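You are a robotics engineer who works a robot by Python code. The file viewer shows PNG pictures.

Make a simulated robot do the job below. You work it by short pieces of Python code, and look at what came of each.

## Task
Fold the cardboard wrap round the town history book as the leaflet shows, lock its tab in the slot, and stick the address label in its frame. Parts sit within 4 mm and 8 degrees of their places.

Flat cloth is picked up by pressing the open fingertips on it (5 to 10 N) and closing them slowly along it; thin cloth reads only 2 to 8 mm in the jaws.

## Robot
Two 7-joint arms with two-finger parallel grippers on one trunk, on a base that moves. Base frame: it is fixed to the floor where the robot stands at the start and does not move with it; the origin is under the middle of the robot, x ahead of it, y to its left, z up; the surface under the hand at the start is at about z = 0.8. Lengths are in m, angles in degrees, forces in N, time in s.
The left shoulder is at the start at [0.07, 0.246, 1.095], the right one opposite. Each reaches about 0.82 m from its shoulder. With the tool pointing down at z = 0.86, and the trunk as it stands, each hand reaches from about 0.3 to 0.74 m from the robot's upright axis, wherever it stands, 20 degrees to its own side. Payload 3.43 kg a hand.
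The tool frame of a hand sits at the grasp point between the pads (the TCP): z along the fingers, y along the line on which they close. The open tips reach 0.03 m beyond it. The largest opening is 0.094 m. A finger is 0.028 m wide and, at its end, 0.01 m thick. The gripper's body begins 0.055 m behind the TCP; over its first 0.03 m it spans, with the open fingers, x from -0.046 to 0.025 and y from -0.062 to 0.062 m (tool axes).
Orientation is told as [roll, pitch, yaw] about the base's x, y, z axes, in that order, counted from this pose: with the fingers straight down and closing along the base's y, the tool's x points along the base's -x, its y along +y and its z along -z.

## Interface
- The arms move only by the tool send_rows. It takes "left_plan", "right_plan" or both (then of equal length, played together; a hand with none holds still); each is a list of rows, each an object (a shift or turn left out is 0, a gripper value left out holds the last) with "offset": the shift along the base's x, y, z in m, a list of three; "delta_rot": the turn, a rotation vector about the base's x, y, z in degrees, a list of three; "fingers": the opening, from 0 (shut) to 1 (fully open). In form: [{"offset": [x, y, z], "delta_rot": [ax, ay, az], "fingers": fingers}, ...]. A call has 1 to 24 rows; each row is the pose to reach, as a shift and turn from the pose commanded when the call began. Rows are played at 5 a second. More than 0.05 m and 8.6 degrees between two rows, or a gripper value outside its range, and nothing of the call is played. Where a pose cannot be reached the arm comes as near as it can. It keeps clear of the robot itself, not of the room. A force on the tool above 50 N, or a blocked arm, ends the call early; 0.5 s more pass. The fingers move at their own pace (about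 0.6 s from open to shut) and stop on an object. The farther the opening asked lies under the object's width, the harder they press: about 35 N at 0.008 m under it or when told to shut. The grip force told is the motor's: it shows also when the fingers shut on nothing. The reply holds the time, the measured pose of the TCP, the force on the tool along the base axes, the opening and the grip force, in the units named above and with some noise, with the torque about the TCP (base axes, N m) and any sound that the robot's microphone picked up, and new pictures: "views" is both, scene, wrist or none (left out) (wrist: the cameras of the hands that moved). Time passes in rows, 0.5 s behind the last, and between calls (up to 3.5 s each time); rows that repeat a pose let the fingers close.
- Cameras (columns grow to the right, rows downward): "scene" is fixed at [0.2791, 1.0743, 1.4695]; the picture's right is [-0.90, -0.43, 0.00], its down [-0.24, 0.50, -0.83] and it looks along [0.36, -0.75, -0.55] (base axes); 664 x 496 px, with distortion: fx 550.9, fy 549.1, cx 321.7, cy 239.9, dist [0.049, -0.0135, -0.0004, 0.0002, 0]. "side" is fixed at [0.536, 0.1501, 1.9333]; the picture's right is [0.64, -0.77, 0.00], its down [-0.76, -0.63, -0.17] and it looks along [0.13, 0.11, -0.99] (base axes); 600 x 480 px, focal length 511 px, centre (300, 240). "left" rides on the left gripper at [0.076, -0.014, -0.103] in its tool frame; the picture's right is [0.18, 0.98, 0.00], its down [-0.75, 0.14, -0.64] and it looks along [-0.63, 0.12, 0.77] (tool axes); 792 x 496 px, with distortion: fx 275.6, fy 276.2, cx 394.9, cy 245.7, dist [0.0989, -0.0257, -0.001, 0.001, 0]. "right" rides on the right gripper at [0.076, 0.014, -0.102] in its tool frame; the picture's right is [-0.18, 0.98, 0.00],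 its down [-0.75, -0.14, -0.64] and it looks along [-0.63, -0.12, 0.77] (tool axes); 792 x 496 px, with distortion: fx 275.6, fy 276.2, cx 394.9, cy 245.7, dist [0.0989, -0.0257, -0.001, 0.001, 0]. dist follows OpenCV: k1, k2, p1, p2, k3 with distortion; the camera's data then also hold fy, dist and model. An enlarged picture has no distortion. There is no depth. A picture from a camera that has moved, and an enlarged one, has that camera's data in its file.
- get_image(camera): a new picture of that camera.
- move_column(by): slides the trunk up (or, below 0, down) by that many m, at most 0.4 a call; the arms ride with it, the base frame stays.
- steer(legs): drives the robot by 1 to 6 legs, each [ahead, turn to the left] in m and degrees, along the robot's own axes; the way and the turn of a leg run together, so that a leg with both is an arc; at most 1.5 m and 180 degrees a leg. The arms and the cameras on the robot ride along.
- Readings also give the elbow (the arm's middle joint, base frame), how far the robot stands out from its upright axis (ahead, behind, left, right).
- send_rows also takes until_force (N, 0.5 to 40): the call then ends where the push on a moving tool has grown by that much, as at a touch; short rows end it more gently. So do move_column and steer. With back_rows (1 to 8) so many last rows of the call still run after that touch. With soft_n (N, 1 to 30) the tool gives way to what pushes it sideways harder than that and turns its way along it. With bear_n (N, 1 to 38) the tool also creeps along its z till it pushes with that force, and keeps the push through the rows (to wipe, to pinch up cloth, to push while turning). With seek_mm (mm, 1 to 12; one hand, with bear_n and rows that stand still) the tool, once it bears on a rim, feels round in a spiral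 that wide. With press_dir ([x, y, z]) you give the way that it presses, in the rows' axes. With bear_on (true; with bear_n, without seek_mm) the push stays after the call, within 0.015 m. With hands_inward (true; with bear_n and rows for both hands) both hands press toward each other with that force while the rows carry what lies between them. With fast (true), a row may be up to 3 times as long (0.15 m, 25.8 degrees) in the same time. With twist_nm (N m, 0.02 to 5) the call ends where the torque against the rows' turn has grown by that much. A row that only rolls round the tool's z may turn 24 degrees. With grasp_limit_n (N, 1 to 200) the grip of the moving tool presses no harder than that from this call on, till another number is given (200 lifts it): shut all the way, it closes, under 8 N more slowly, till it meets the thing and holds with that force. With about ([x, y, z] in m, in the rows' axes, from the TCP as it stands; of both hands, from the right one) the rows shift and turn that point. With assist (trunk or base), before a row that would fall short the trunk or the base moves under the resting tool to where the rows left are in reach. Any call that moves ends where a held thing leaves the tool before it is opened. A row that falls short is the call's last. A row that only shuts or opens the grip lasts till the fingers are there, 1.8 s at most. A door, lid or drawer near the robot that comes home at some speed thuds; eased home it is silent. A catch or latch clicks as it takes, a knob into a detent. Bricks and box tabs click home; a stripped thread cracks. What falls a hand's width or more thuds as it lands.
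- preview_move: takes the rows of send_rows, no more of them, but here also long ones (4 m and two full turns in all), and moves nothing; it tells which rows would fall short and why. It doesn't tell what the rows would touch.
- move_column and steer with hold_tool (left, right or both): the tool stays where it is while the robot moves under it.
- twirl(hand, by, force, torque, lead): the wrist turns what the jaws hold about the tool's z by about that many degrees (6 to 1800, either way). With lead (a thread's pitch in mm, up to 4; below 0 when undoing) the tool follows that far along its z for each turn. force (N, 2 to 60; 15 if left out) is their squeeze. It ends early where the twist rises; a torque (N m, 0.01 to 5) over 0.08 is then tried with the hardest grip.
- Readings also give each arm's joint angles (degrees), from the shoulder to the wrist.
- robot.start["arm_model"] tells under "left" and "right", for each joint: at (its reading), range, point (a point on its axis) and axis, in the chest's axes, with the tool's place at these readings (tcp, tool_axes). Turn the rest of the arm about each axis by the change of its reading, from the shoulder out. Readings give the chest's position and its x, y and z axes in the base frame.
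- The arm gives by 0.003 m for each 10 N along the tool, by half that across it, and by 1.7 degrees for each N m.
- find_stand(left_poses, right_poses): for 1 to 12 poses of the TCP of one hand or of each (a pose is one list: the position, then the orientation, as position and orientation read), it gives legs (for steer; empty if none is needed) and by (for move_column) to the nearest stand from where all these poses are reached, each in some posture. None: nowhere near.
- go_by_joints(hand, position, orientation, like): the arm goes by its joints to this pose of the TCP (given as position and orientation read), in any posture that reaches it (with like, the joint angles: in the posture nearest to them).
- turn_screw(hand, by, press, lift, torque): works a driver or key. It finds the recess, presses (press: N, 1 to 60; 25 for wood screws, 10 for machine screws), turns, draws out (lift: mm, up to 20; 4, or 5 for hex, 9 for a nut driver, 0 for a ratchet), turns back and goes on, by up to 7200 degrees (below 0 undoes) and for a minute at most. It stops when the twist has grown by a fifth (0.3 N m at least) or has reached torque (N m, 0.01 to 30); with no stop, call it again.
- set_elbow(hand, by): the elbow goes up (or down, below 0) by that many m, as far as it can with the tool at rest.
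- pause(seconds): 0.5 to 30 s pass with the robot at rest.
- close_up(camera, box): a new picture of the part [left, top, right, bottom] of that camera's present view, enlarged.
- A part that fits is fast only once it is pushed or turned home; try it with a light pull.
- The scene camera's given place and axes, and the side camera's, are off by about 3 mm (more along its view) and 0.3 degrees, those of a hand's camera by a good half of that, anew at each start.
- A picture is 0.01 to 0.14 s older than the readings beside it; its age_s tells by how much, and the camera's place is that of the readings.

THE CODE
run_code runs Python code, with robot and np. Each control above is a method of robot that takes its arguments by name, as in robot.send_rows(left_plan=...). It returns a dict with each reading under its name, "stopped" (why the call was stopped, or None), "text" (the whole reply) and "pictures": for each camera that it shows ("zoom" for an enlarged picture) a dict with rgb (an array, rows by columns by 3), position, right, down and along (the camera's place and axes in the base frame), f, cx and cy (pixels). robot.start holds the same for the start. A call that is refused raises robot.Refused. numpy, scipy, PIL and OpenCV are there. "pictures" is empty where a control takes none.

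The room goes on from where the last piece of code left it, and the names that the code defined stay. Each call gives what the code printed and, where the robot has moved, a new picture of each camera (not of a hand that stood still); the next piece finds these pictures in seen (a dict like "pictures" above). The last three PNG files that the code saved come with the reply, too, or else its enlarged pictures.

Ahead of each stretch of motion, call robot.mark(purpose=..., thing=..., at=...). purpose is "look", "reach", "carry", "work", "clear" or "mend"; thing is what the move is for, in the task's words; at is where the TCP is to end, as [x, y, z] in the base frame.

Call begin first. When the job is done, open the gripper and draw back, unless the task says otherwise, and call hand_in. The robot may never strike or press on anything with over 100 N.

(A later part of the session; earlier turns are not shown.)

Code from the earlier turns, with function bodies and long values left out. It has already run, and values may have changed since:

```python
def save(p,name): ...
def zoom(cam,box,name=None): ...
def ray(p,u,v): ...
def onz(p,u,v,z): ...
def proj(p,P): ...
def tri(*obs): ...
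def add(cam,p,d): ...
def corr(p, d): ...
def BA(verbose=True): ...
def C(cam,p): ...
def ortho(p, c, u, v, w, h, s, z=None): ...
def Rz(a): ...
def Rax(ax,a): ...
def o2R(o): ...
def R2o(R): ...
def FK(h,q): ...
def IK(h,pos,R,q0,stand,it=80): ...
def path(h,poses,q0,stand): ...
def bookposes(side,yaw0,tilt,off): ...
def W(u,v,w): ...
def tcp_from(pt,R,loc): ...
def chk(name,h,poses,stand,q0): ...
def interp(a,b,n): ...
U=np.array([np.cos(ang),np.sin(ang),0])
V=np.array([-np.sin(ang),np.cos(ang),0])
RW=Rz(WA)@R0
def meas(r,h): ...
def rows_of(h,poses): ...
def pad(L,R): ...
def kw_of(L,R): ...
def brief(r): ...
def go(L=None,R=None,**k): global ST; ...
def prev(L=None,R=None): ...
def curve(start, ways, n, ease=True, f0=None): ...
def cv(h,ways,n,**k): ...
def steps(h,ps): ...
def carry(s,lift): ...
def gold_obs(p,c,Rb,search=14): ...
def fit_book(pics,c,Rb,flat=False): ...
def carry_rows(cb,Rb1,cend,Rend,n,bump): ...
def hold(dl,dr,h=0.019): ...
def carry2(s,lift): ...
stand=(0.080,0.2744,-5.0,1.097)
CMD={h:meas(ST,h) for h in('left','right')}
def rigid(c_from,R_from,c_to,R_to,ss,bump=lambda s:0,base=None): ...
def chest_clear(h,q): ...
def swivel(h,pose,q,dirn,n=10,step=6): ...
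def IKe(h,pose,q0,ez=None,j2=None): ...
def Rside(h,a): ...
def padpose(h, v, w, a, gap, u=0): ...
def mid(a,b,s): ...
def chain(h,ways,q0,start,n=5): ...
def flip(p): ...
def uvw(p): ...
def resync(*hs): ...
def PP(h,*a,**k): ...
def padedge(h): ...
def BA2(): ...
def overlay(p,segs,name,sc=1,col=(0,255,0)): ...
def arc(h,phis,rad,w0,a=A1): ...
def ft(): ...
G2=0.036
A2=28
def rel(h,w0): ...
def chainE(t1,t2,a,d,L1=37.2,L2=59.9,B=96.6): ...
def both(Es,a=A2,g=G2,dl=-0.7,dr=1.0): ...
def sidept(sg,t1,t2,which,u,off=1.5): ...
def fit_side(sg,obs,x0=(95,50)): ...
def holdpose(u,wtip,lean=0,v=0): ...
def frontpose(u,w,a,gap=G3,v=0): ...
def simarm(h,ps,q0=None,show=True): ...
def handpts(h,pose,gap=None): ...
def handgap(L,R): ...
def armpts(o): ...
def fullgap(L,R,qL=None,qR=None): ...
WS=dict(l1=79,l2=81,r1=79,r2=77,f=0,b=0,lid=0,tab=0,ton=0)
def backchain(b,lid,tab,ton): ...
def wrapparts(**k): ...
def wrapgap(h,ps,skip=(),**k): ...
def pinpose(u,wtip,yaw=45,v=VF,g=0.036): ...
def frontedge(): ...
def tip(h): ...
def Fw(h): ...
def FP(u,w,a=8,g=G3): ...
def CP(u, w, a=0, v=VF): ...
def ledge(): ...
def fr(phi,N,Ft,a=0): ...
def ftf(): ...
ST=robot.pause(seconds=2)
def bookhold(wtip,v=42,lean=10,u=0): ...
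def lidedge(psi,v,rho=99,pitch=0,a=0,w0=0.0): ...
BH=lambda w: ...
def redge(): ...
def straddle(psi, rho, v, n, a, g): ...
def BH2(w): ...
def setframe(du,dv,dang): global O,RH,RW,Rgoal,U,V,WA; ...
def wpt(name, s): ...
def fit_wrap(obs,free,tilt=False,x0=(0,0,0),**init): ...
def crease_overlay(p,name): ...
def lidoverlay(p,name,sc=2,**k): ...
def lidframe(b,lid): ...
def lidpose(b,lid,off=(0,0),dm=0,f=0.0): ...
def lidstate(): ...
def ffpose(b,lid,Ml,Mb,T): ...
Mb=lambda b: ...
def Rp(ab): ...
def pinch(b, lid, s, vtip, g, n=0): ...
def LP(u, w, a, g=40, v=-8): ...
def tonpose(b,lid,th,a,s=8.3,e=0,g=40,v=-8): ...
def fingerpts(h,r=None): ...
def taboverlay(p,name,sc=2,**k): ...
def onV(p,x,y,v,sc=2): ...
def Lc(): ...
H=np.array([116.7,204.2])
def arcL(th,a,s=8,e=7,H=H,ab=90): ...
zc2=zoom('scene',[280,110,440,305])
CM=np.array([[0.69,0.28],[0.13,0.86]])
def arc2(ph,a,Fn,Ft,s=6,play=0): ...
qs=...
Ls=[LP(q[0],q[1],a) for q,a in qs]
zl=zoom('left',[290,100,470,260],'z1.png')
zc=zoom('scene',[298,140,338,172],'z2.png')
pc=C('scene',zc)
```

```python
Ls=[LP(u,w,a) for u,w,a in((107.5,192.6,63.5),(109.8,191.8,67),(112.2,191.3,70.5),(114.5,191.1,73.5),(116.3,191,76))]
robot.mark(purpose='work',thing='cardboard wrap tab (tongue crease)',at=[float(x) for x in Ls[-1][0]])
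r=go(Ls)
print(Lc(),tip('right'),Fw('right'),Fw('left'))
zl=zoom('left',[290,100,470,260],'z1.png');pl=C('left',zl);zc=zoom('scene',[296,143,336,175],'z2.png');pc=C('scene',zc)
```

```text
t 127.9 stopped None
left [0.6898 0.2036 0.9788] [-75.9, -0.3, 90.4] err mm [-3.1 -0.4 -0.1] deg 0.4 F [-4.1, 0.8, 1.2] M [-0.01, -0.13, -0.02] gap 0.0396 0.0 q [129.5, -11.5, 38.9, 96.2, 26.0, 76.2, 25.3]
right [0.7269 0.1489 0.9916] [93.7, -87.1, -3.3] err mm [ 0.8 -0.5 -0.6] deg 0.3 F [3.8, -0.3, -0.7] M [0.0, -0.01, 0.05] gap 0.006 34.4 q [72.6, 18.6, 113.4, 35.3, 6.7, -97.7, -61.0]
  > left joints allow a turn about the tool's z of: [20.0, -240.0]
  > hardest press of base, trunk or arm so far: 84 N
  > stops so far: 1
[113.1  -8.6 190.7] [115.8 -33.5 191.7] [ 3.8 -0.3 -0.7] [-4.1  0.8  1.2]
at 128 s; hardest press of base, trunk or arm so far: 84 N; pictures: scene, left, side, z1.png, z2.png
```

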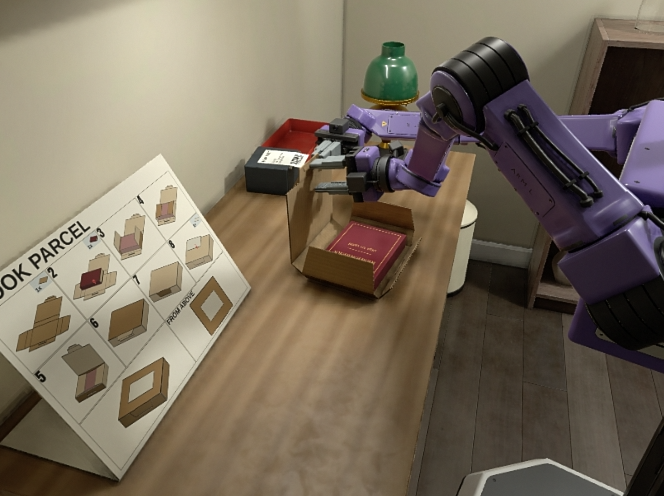

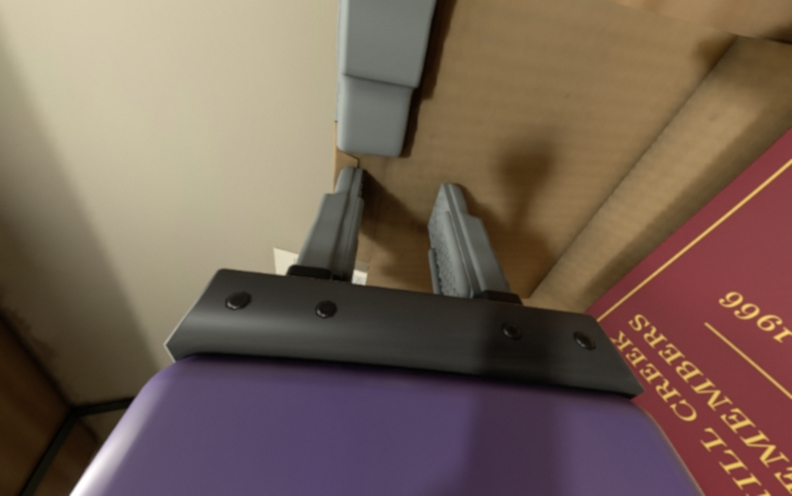

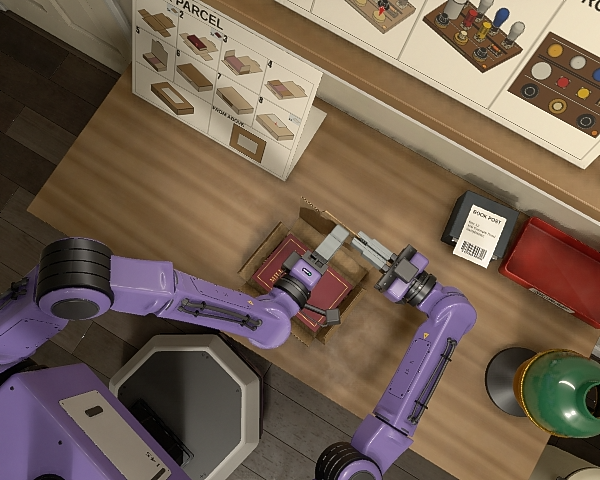

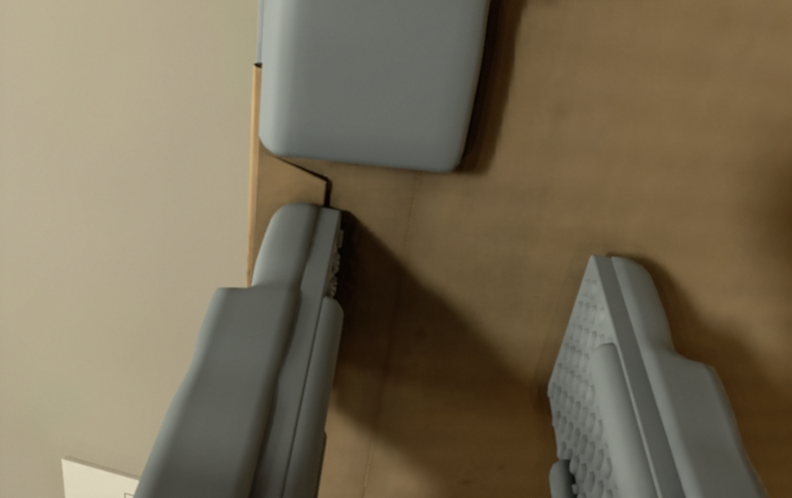

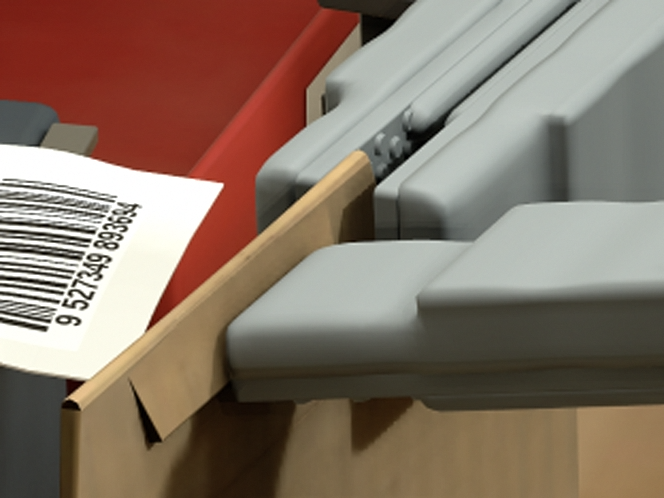

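```python
Ls=[LP(u,w,a) for u,w,a in((110,192,73),(102,195,68),(94,201,62),(87,211,55),(85,222,48),(89,232,42),(98,238,36),(109,239,32),(119,236,30),(125,230,30),(127,225,30),(127,225,30))]
p0,R0_=CMD['right']
Rs=[(p0,R0_,0.0)]*3+[(p0,R0_,0.2)]+curve((p0,R0_),[pinch(41,47,139,-72,20)],6,f0=0.22)+[pinch(41,47,139,-72,8),pinch(41,47,139,-72,0)]
print(steps('left',Ls),steps('right',Rs))
wrapgap('left',Ls,b=40,lid=47,ton=85);wrapgap('left',Ls,b=41,lid=50.5,ton=85)
fullgap(Ls,Rs)
robot.mark(purpose='reach',thing='cardboard wrap tab',at=[float(x) for x in Ls[-1][0]])
r=go(Ls,Rs)
print(Lc(),tip('right'),Fw('right'),Fw('left'))
zl=zoom('left',[310,100,490,260],'z1.png');pl=C('left',zl);zc=zoom('scene',[290,135,345,185],'z2.png');pc=C('scene',zc)
```

```text
(np.float64(0.0161), np.float64(7.0)) (np.float64(0.0098), np.float64(0.2))
left ta2 to5 to5 to13 to21 to25 to26 to26 to20 to13 to13 to13
left ta0 ta0 to1 to2 to10 to19 to23 to15 to6 to0 to3 to3
left chest 0.012 err 0.0001 [126.   0.  56.  69.  87.  75. -44.] elbow [0.41 0.47 1.25] wrist [0.61 0.2  1.21]
right chest 0.061 err 0.0002 [  71.   19.  115.   29.   10. -107.  -61.] elbow [ 0.39 -0.07  1.02] wrist [ 0.72 -0.08  0.97]
gap [11, 11, 13, 14, 26, 41, 47, 53, 56, 56, 55, 56]
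t 130.8 stopped None
left [0.7045 0.2036 1.0426] [-30.0, 0.1, 90.6] err mm [-0.8 -0.6  1.6] deg 0.1 F [0.1, 0.7, -0.8] M [-0.01, -0.02, 0.01] gap 0.0397 0.1 q [124.9, 1.6, 58.2, 69.5, 84.3, 76.8, -43.8]
right [0.7248 0.109  0.9654] [96.9, -88.5, -6.6] err mm [ 1.7 -1.4 -1.4] deg 0.6 F [1.2, -0.4, 1.0] M [0.03, -0.15, 0.02] gap 0.0018 34.6 q [71.5, 18.7, 114.0, 28.4, 10.4, -106.6, -61.9]
  > left joints allow a turn about the tool's z of: [120.0, -220.0]
  > right joints allow a turn about the tool's z of: [240.0, -120.0]
  > hardest press of base, trunk or arm so far: 84 N
  > stops so far: 1
[126.1  -8.6 226.5] [113.4 -73.4 165.5] [ 1.2 -0.4  1. ] [ 0.1  0.7 -0.8]
at 131 s; hardest press of base, trunk or arm so far: 84 N; pictures: scene, right, left, side, z1.png, z2.png
```

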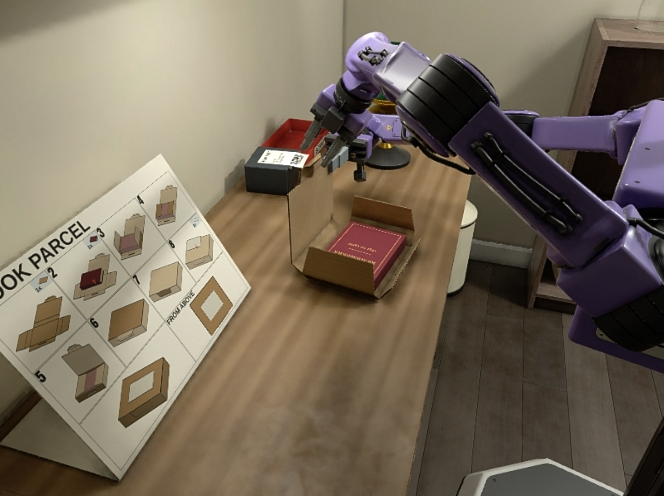

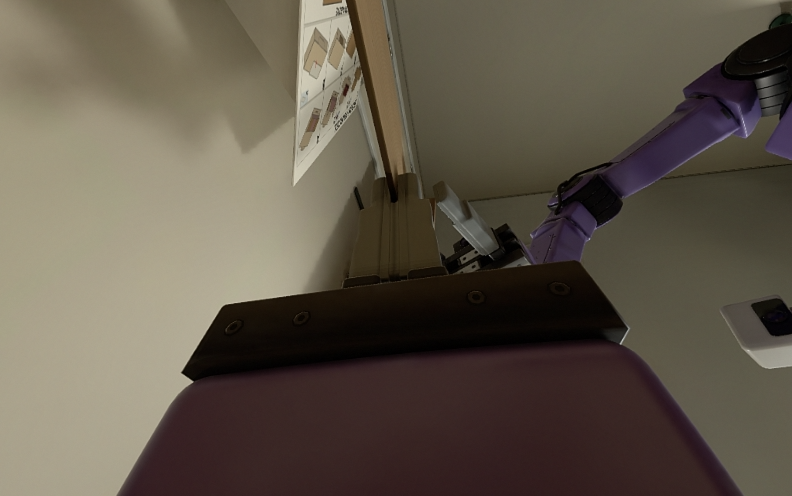

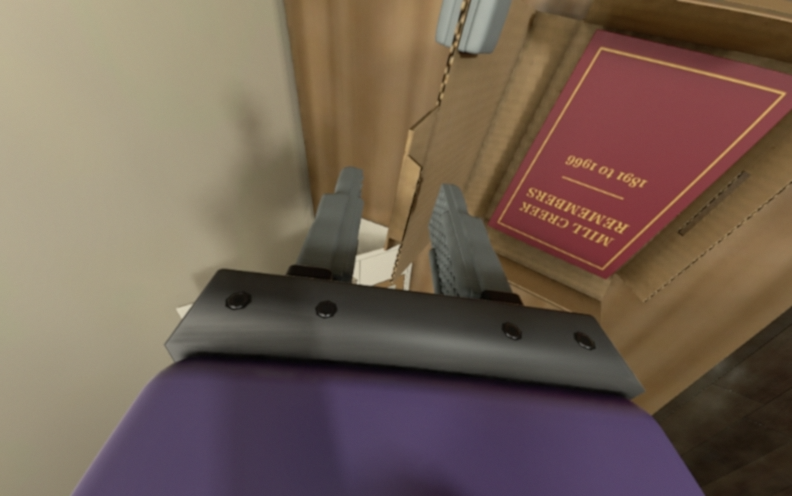

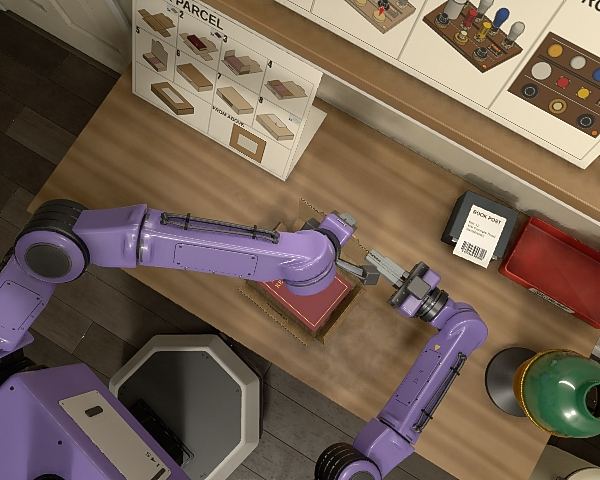

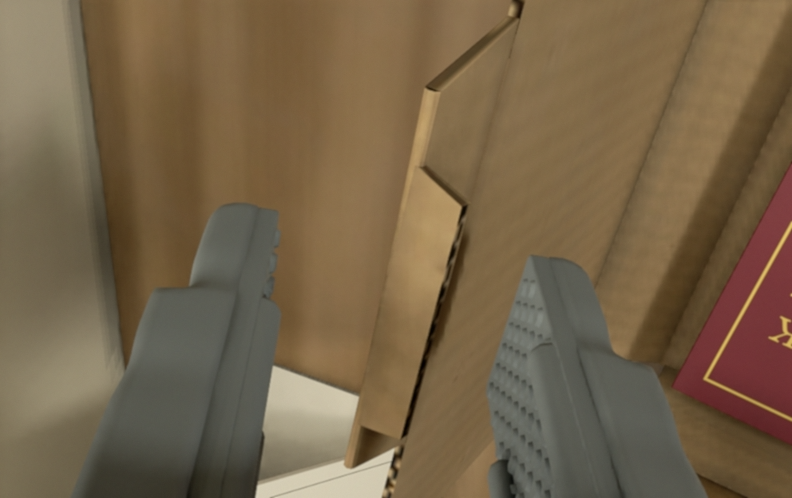

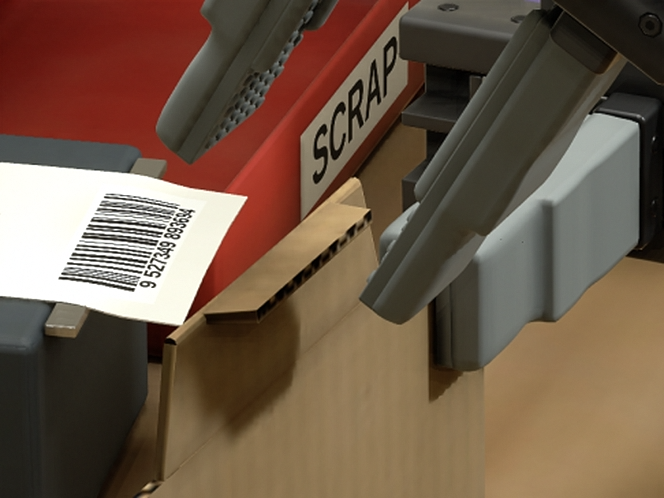

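```python
Q={}
for n,(x,y,v) in dict(rootL=(206,313,28),tipL=(257,310,24.4),rootR=(338,203,-28),tipR=(372,209,-24.4),tabL=(169,342,39),tab0L=(162,480,47.5),tabR=(356,180,-39),far=(192,164,4.5),near=(359,298,4.5)).items():
    Q[n]=onV(pc,x,y,v,1);print('scene',n,Q[n])
for s in 'LR':
    d=Q['tip'+s]-Q['root'+s];print(s,np.degrees(np.arctan2(d[2],d[0])),np.hypot(d[0],d[2]))
d=Q['tabL']-Q['tab0L'];print(np.degrees(np.arctan2(d[2],d[0])),np.hypot(d[0],d[2]))
for n,(x,y,v) in dict(rootR=(421,165,-28),tipR=(463,206,-24.4),rootL=(360,426,28),tipL=(402,437,24.4),tabR=(431,88,-39),tab0R=(515,15,-47.5)).items():
    Q[n]=onV(pl,x,y,v,1);print('left',n,Q[n])
for s in 'LR':
    d=Q['tip'+s]-Q['root'+s];print(s,np.degrees(np.arctan2(d[2],d[0])),np.hypot(d[0],d[2]))
d=Q['tabR']-Q['tab0R'];print(np.degrees(np.arctan2(d[2],d[0])),np.hypot(d[0],d[2]))
print([[uvw(q) for q in f] for f in fingerpts('left')])
```

```text
scene rootL [111.   28.  208.6]
scene tipL [101.9  24.4 209.6]
scene rootR [109.9 -28.  208.3]
scene tipR [100.8 -24.4 210.3]
scene tabL [113.3  39.  206.9]
scene tab0L [111.   47.5 182.1]
scene tabR [111.2 -39.  208.4]
scene far [125.6   4.5 227. ]
scene near [ 89.8   4.5 205.9]
L 173.72892255049885 9.154780172128651
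R 167.60459316624156 9.317188417113831
84.70143493010008 24.906424873915576
left rootR [110.3 -28.  205.7]
left tipR [101.  -24.4 206.3]
left rootL [110.6  28.  206.8]
left tipL [100.6  24.4 208.2]
left tabR [113.2 -39.  201.7]
left tab0R [111.5 -47.5 175.6]
L 172.03038960567878 10.097524449091468
R 176.3086140135486 9.31933474020544
86.27335507676072 26.15530538915575
[[array([ 91.7,   5.4, 206.7]), array([ 83. ,   5.4, 201.7]), array([ 91.7, -22.6, 206.7]), array([ 83.1, -22.6, 201.7])], [array([126.1,   5.4, 226.5]), array([134.7,   5.4, 231.5]), array([126.1, -22.6, 226.6]), array([134.8, -22.6, 231.6])]]
at 131 s; hardest press of base, trunk or arm so far: 84 N; pictures: none, as the robot has not moved
```

```python
Ht=np.array([113.7,179.8]);CM2=np.array([[0.88,0.25],[0.13,0.86]])
def arc3(ph,a,M,d=6,Ft=-0.3):
    p_=np.radians(ph);t=np.array([np.cos(p_),np.sin(p_)]);n=np.array([-np.sin(p_),np.cos(p_)]);ar=np.radians(a)
    if ph<90+a: q=Ht+25.8*t-1.5*n+d*np.array([np.sin(ar),-np.cos(ar)]);Fn=M/0.0258
    else: q=Ht+(25.8-d)*t-1.5*n;Fn=M/((25.8-d)/1000)
    return q+CM2@(Fn*n+Ft*t)
tab_seq=[(87,30,0.03),(96,30,0.09),(107,31,0.14),(119,33,0.15),(131,35,0.14),(143,37,0.13),(155,39,0.115),(167,42,0.10),(179,45,0.095),(190,48,0.09),(201,51,0.09),(211,54,0.088),(219,56,0.085),(225,58,0.085)]
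qs=[arc3(*x) for x in tab_seq];print(np.round(qs,1).tolist())
Ls=[LP(126.5,215,30,v=-10),LP(124.5,205,30,v=-13),LP(121.5,200.8,30,v=-15)]+[LP(q[0],q[1],x[1],v=-15) for q,x in zip(qs,tab_seq)]
print(steps('left',Ls));fullgap(Ls,[CMD['right']+(0.0,)]);wrapgap('left',Ls,skip=('tab','ton'),b=40,lid=48)
robot.mark(purpose='work',thing='cardboard wrap tab (crease)',at=[float(x) for x in Ls[-1][0]])
r=go(Ls)
print(Lc(),tip('right'),Fw('right'),Fw('left'))
zl=zoom('left',[290,100,470,260],'z1.png');pl=C('left',zl);zc=zoom('scene',[290,145,345,195],'z2.png');pc=C('scene',zc)
```

```text
[[118.5, 199.9], [112.3, 199.4], [105.7, 197.5], [100.7, 194.8], [96.1, 190.9], [94.2, 187.8], [93.1, 184.6], [92.8, 181.3], [92.9, 177.5], [93.8, 174.2], [95.3, 170.8], [97.3, 168.1], [99.2, 166.2], [100.8, 164.9]]
(np.float64(0.0106), np.float64(3.0))
left chest 0.02 err 0.0002 [128.  -5.  46.  94.  46.  66.  11.] elbow [0.4  0.45 1.26] wrist [0.51 0.2  1.06]
right chest 0.061 err 0.0 [  72.   19.  114.   28.   10. -107.  -61.] elbow [ 0.39 -0.07  1.02] wrist [ 0.73 -0.08  0.97]
gap [50, 46, 45, 46, 46, 46, 45, 44, 44, 44, 43, 43, 43, 43, 43, 43, 43]
left li22 li21 li17 li15 li14 li14 li14 li14 li13 li12 li11 li11 li10 li9 li7 li6 li4
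t 134.6 stopped None
left [0.6724 0.1962 0.9666] [-58.3, 0.1, 90.2] err mm [-3.  -0.7  2.8] deg 0.5 F [-0.9, 0.6, 5.2] M [0.03, -0.18, 0.08] gap 0.0401 1.2 q [130.0, -5.7, 45.1, 95.2, 46.8, 65.4, 11.8]
right [0.723  0.1104 0.9648] [94.3, -88.4, -4.0] err mm [-0.1  0.  -2. ] deg 0.5 F [1.2, -2.0, -0.1] M [-0.06, -0.08, 0.0] gap 0.0017 35.0 q [71.5, 19.1, 113.9, 29.2, 10.3, -106.0, -61.8]
  > left joints allow a turn about the tool's z of: [60.0, -250.0]
  > hardest press of base, trunk or arm so far: 84 N
  > stops so far: 1
[ 97.8 -15.9 167.9] [111.6 -72.  164.9] [ 1.2 -2.  -0.1] [-0.9  0.6  5.2]
at 135 s; hardest press of base, trunk or arm so far: 84 N; pictures: scene, left, side, z1.png, z2.png
```

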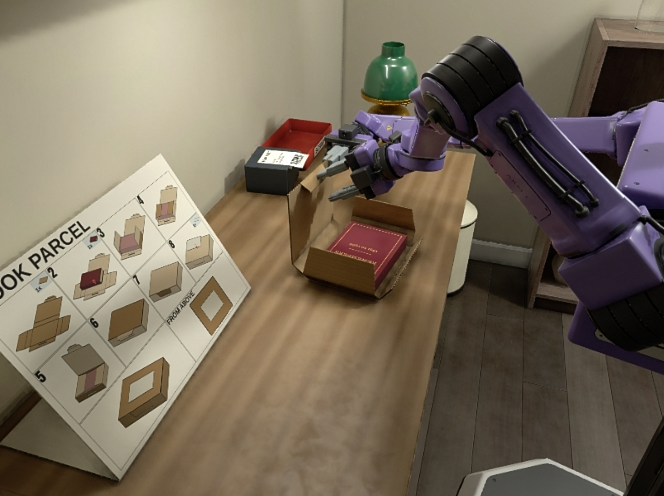

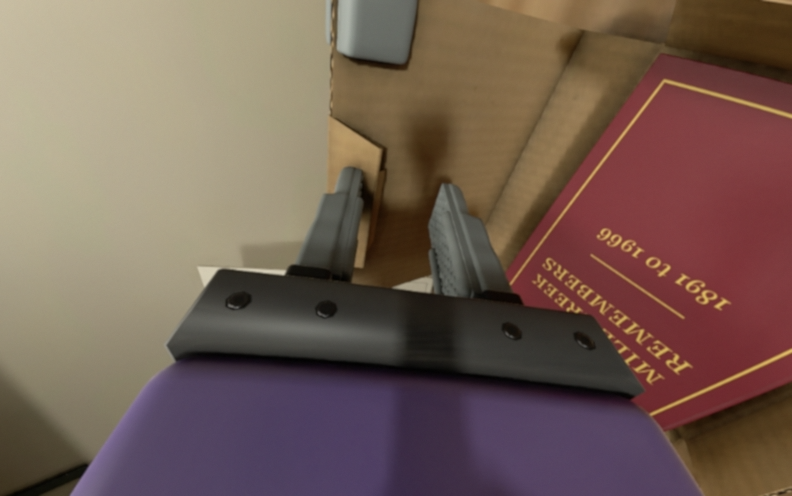

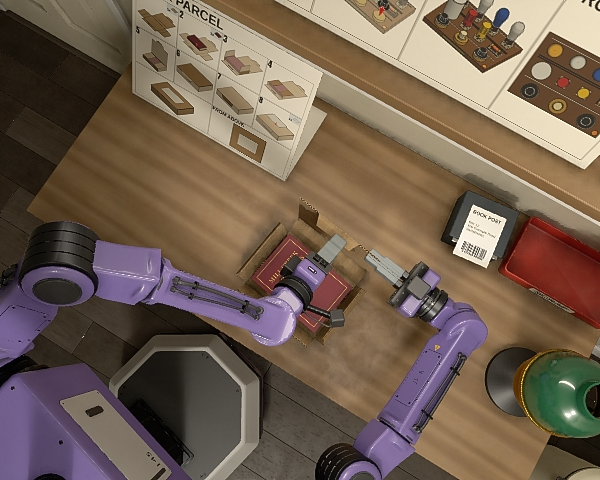

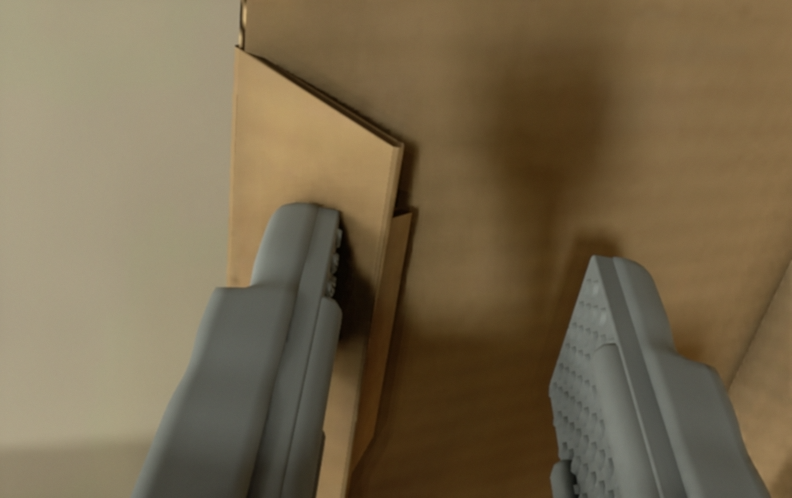

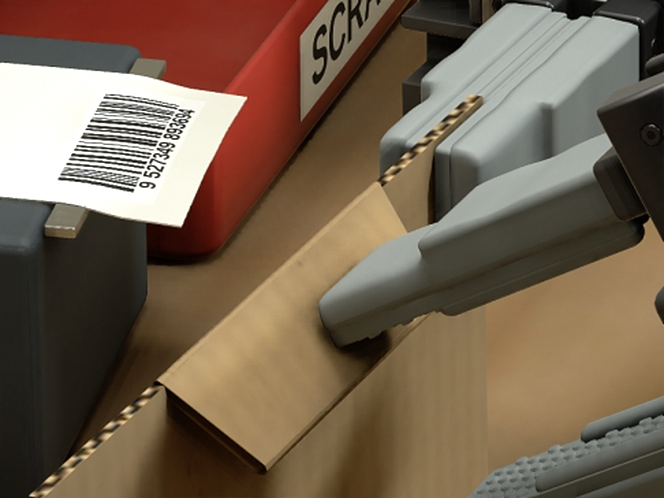

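```python
a_=onV(pc,161,383,47.5,1);b_=onV(pc,265,467,39,1);d=b_-a_;print(a_,b_,np.degrees(np.arctan2(d[2],d[0]))%360,np.hypot(d[0],d[2]))
a_=onV(pl,238,46,-47.5,1);b_=onV(pl,398,146,-39,1);d=b_-a_;print(a_,b_,np.degrees(np.arctan2(d[2],d[0]))%360,np.hypot(d[0],d[2]))
print(A2,G2)
import sys
zs=zoom('side',[225,185,395,350]);ps=C('side',zs);lidoverlay(ps,'z1.png',b=39,lid=49.5,tab=135,ton=85)
```

```text
[111.2  47.5 181.5] [ 93.5  39.  163.3] 225.79793976669833 25.38759539617724
[111.3 -47.5 179.9] [ 92.8 -39.  161.1] 225.46081402767865 26.375936002348816
28 0.036
at 135 s; hardest press of base, trunk or arm so far: 84 N; pictures: z1.png
```

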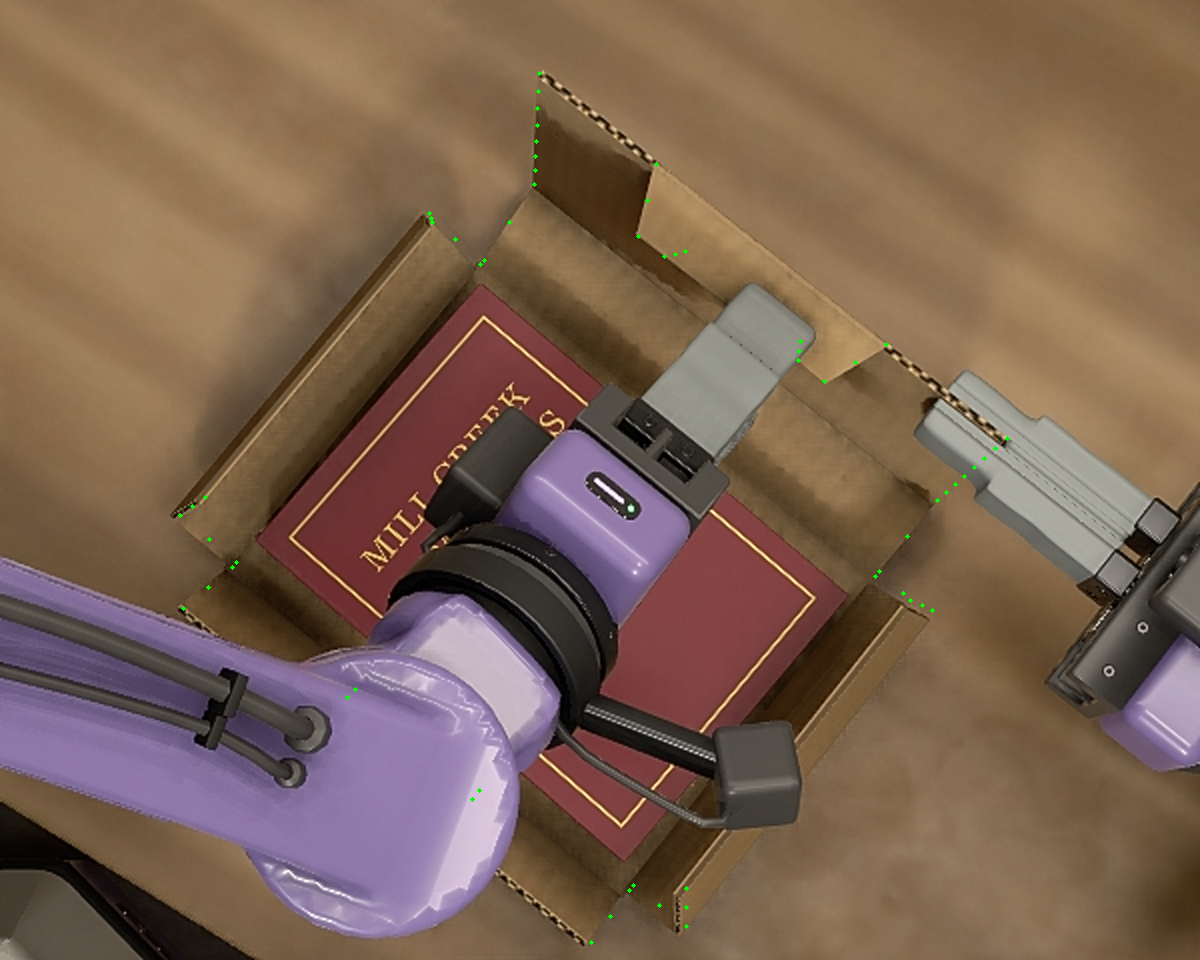

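```python
WS.update(b=41,lid=58,tab=68,ton=85)
def LF(v,w,a,u=-50,lean=40,fl=False,g=94,back=0):
    # left: near corner of the outer pad's tip edge at u,v,w
    R_=Rax(V,-lean)@Rax(U,-a)@RW
    p=(tcp_from(W(u,v,w),R_,[0.013,g/2000+back/1000,0.03]),R_,g/94)
    return flip(p) if fl else p
def RF(v,w,a=28,u=-5,g=36): return padpose('right',v,w,a,g/1000,u=u)
def LW(u,w,lean,fl=False,g=94,v=0):
    # left: far tip edges of both fingers at u,w
    R_=Rax(V,-lean)@RW;p=(tcp_from(W(u,v,w),R_,[-0.014,0,0.03]),R_,g/94)
    return flip(p) if fl else p
def RL_(u,w,a,g=94,v=-30,yaw=90,loc='near'):
    R_=Rax(V,-a)@Rz(yaw)@RW;sg=1 if yaw>0 else -1
    y={'near':g/2000+0.009,'far':-g/2000-0.005}[loc]
    return (tcp_from(W(u,v,w),R_,[0,sg*y,0.03]),R_,g/94)
def show(h,start,q,ways,names):
    for wy,nm in zip(ways,names):
        ps_=curve(start,[wy],14);o=path(h,[p[:2] for p in ps_],q,stand);q=o[-1][0];start=wy
        print('  ',nm,np.round(q),'chest',min(chest_clear(h,b[0]) for b in o),'err',round(max(b[1] for b in o),4),'elbow',np.round(o[-1][2][3],2),'wrist',np.round(o[-1][2][5],2))
    return q
for fl in(False,True):
    print('left flipped',fl)
    show('left',CMD['left'],ST['left_joint angles'],[LP(60,215,50),LF(125,85,28,fl=fl),LF(47,40,20,fl=fl),LF(47,38,0,fl=fl),LW(-110,22,32,fl),LW(-78,28,40,fl),LW(-80,20,50,fl,g=20)],['off','pre','fold','hold','wall0','wall1','tab'])
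for yaw in(90,-90):
    print('right yaw',yaw)
    show('right',CMD['right'],ST['right_joint angles'],[pinch(41,50,139,-115,30),RF(125,85),RF(47,40),RF(110,110),RL_(100,140,8,yaw=yaw),RL_(21,113,-5,yaw=yaw),RL_(88,42,-15,yaw=yaw,loc='far'),RL_(74,43,-1,yaw=yaw,loc='far')],['off','pre','fold','up','behind','45','anchor','closed'])
```

```text
left flipped False
   off [138.   1.  52. 100.  62.  67.  -2.] chest 0.019 err 0.0001 elbow [0.38 0.48 1.3 ] wrist [0.49 0.2  1.14]
   pre [150.  20.  26. 137.  10.  28. -27.] chest 0.025 err 0.0001 elbow [0.34 0.58 1.32] wrist [0.43 0.4  1.06]
   fold [142.  -6.  36. 123.  29.  35. -26.] chest 0.012 err 0.0002 elbow [0.36 0.45 1.31] wrist [0.43 0.29 1.02]
   hold [142. -21.  39. 110.  73.  43. -60.] chest -0.015 err 0.0001 elbow [0.34 0.38 1.29] wrist [0.43 0.21 1.01]
   wall0 [142. -21.  46. 117.  76.  45. -56.] chest -0.017 err 0.0001 elbow [0.34 0.38 1.29] wrist [0.37 0.21 1.  ]
   wall1 [139. -22.  44. 115.  64.  51. -51.] chest -0.018 err 0.0001 elbow [0.35 0.37 1.28] wrist [0.38 0.21 0.99]
   tab [129. -22.  45. 116.  44.  72. -48.] chest -0.016 err 0.0002 elbow [0.37 0.37 1.25] wrist [0.35 0.21 0.95]
left flipped True
   off [138.   1.  52. 100.  62.  67.  -2.] chest 0.019 err 0.0001 elbow [0.38 0.48 1.3 ] wrist [0.49 0.2  1.14]
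   pre [114.  52.  59. 137.  30.  54.  88.] chest 0.027 err 0.0002 elbow [0.37 0.71 1.16] wrist [0.43 0.4  1.06]
   fold [106.  26.  62. 124.  23.  69.  98.] chest 0.069 err 0.0001 elbow [0.44 0.59 1.16] wrist [0.43 0.29 1.02]
   hold [109.   7.  61. 110.  34.  87.  92.] chest 0.045 err 0.0001 elbow [0.45 0.5  1.18] wrist [0.43 0.21 1.01]
   wall0 [106.   5.  63. 117.  37.  90.  97.] chest 0.043 err 0.0001 elbow [0.45 0.49 1.17] wrist [0.37 0.21 1.  ]
   wall1 [108.   3.  59. 115.  30.  91. 100.] chest 0.04 err 0.0 elbow [0.45 0.48 1.17] wrist [0.38 0.21 0.99]
   tab [109.  -4.  53. 116.  20.  97. 109.] chest 0.028 err 0.0001 elbow [0.44 0.44 1.17] wrist [0.35 0.21 0.95]
right yaw 90
   off [  72.   21.  115.   26.   13. -114.  -61.] chest 0.061 err 0.0001 elbow [ 0.39 -0.08  1.02] wrist [ 0.72 -0.12  0.97]
   pre [107.  45.  66.  91. -33. -74.  49.] chest 0.071 err 0.0001 elbow [ 0.33 -0.18  1.15] wrist [ 0.61 -0.    1.09]
   fold [102.  34.  65.  90. -39. -63.  52.] chest 0.078 err 0.0001 elbow [ 0.37 -0.14  1.14] wrist [0.61 0.08 1.04]
   up [109.  43.  67.  91. -31. -75.  52.] chest 0.079 err 0.0001 elbow [ 0.33 -0.17  1.16] wrist [0.61 0.01 1.11]
   behind [  98.  -14.   77.   11.  -43. -105.  -38.] chest 0.012 err 0.0043 elbow [0.41 0.1  1.13] wrist [0.73 0.18 1.17]
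   45 [  99.    2.   76.   44.  -35. -111.  -20.] chest 0.012 err 0.003 elbow [0.42 0.01 1.14] wrist [0.71 0.18 1.13]
   anchor [  94.    3.   74.   45.  -29. -115.  -17.] chest 0.039 err 0.0 elbow [0.42 0.01 1.11] wrist [0.71 0.18 1.07]
   closed [ 98.  16.  73.  74. -49. -94. -12.] chest 0.041 err 0.0002 elbow [ 0.41 -0.05  1.13] wrist [0.64 0.18 1.06]
right yaw -90
   off [  72.   21.  115.   26.   13. -114.  -61.] chest 0.061 err 0.0001 elbow [ 0.39 -0.08  1.02] wrist [ 0.72 -0.12  0.97]
   pre [107.  45.  66.  91. -33. -74.  49.] chest 0.071 err 0.0001 elbow [ 0.33 -0.18  1.15] wrist [ 0.61 -0.    1.09]
   fold [102.  34.  65.  90. -39. -63.  52.] chest 0.078 err 0.0001 elbow [ 0.37 -0.14  1.14] wrist [0.61 0.08 1.04]
   up [109.  43.  67.  91. -31. -75.  52.] chest 0.079 err 0.0001 elbow [ 0.33 -0.17  1.16] wrist [0.61 0.01 1.11]
   behind [ 101.  -15.   47.   11.  -14. -102.  139.] chest 0.012 err 0.0043 elbow [0.41 0.1  1.13] wrist [0.73 0.18 1.17]
   45 [110.  -4.  46.  44. -10. -99. 148.] chest 0.012 err 0.003 elbow [0.41 0.04 1.18] wrist [0.71 0.18 1.13]
   anchor [ 105.   -4.   45.   45.   -6. -103.  150.] chest 0.03 err 0.0 elbow [0.41 0.04 1.15] wrist [0.71 0.18 1.07]
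   closed [117.   4.  42.  74. -25. -72. 150.] chest 0.032 err 0.0002 elbow [ 0.4  -0.    1.21] wrist [0.64 0.18 1.06]
at 135 s; hardest press of base, trunk or arm so far: 84 N; pictures: none, as the robot has not moved
```

```python
def LFf(*a,**k): return LF(*a,fl=True,**k)
Ls=[LP(u,w,a,v=-15) for u,w,a in((95.5,170,57),(91.5,178,56),(89.5,187,55),(87,197,54))]
Ls+=curve(Ls[-1],[(W(15,10,212),mid(Ls[-1][1],LFf(125,85,28)[1],0.2),0.55),(W(-50,85,165),mid(Ls[-1][1],LFf(125,85,28)[1],0.72),0.9),LFf(122,86,28)],17,f0=Ls[-1][2])
p0,R0_=CMD['right']
Rs=[(p0,R0_,0.0)]*4+[pinch(41,49.5,139,-72,0),pinch(41,53,139,-72,0),pinch(41,56,139,-72,0),pinch(41,58,139,-74,26)]
pre=RF(122,86)
Rs+=curve(Rs[-1],[(W(66,-140,170),mid(Rs[-1][1],pre[1],0.12),0.36),(W(25,-140,150),mid(Rs[-1][1],pre[1],0.65),0.38),pre],16,f0=Rs[-1][2])
print(len(Ls),len(Rs),steps('left',Ls),steps('right',Rs))
wrapgap('left',Ls[:7],b=41,lid=49);wrapgap('left',Ls[5:],b=41,lid=63);wrapgap('right',Rs[7:],b=41,lid=58);wrapgap('right',Rs[7:],b=41,lid=64)
fullgap(Ls,Rs)
o=simarm('right',Rs);lamp=np.array([0.745,-0.275])
print('lamp',[round(min(np.linalg.norm(handpts('right',p)[:,:2]-lamp,axis=1).min(),np.linalg.norm(armpts(x)[:,:2]-lamp,axis=1).min()-0.06)-0.08,3) for p,x in zip(Rs,o)])
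prev(Ls,Rs)
```

```text
21 24 (np.float64(0.0153), np.float64(6.2)) (np.float64(0.0223), np.float64(7.6))
left to0 ta0 ta0 ta3 ta5 ta16 ta25
left to0 to10 ta20 ta18 ta20 ta22 ta31 li45 li52 lf53 lf43 lf34 lf24 lf17 lf13 lf11
right li11 li6 li12 li13 li15 li18 li22 li27 li32 rf34 rf32 rf30 rf26 rf21 rf16 rf12 rf11
right li-1 li1 li14 li17 li17 li17 li18 li21 li25 li31 rf32 rf30 rf26 rf21 rf16 rf12 rf11
left chest 0.019 err 0.0001 [114.  52.  59. 137.  30.  54.  89.] elbow [0.38 0.71 1.17] wrist [0.43 0.39 1.06]
right chest 0.061 err 0.0001 [105.  45.  69.  91. -34. -75.  51.] elbow [ 0.33 -0.18  1.15] wrist [0.61 0.   1.09]
gap [43, 43, 45, 48, 55, 67, 74, 76, 96, 117, 124, 131, 137, 142, 144, 145, 145, 145, 144, 140, 135, 129, 125, 122]
right chest 0.061 err 0.0001 [105.  45.  69.  91. -34. -75.  51.] elbow [ 0.33 -0.18  1.15] wrist [0.61 0.   1.09]
lamp [np.float64(0.056), np.float64(0.056), np.float64(0.056), np.float64(0.056), np.float64(0.057), np.float64(0.058), np.float64(0.06), np.float64(0.059), np.float64(0.045), np.float64(0.027), np.float64(0.035), np.float64(0.048), np.float64(0.058), np.float64(0.067), np.float64(0.075), np.float64(0.083), np.float64(0.09), np.float64(0.097), np.float64(0.105), np.float64(0.115), np.float64(0.125), np.float64(0.135), np.float64(0.143), np.float64(0.147)]
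every row is in reach
at 135 s; hardest press of base, trunk or arm so far: 84 N; pictures: scene, side
```

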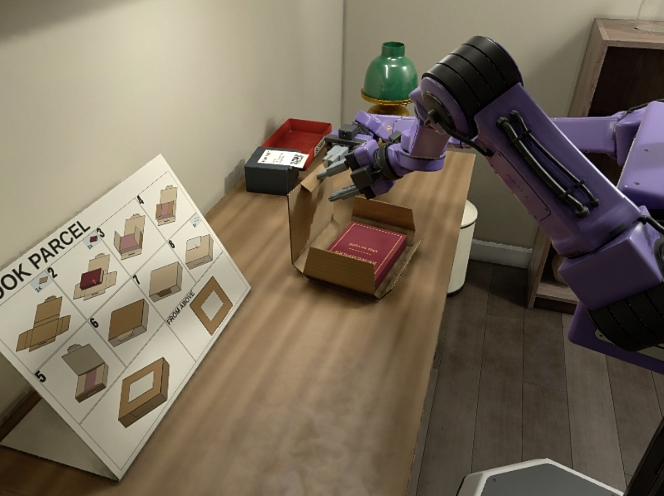

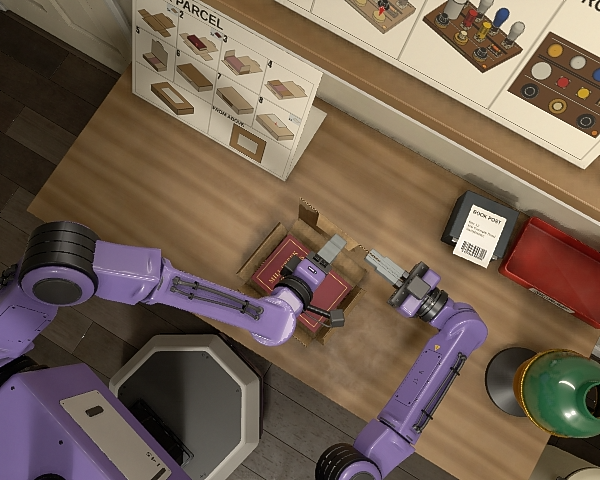

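```python
robot.mark(purpose='reach',thing='cardboard wrap side flaps',at=[float(x) for x in Ls[-1][0]])
r=go(Ls,Rs)
zs=zoom('side',[225,185,395,350]);ps=C('side',zs);zc=zoom('scene',[280,130,440,305]);pc=C('scene',zc)
lidoverlay(ps,'z1.png',b=41,lid=58);lidoverlay(pc,'z2.png',b=41,lid=58)
```

```text
t 139.9 stopped None
left [0.5365 0.3043 0.9326] [28.2, 40.1, -179.5] err mm [-1.8 -0.8  1. ] deg 0.3 F [-0.5, 0.6, -0.4] M [0.0, 0.0, -0.02] gap 0.093 0.2 q [114.6, 51.9, 59.1, 137.3, 29.8, 53.9, 88.4]
right [0.6078 0.0905 0.9197] [27.7, -0.4, 0.6] err mm [ 1.  -0.5 -1.2] deg 0.5 F [-0.2, -0.5, -0.4] M [-0.01, -0.02, 0.0] gap 0.0354 0.1 q [103.4, 45.5, 71.0, 91.5, -35.9, -75.8, 52.0]
  > left joints allow a turn about the tool's z of: [290.0, -150.0]
  > right joints allow a turn about the tool's z of: [180.0, -250.0]
  > hardest press of base, trunk or arm so far: 84 N
  > stops so far: 1
at 140 s; hardest press of base, trunk or arm so far: 84 N; pictures: scene, right, left, side, z1.png, z2.png
```

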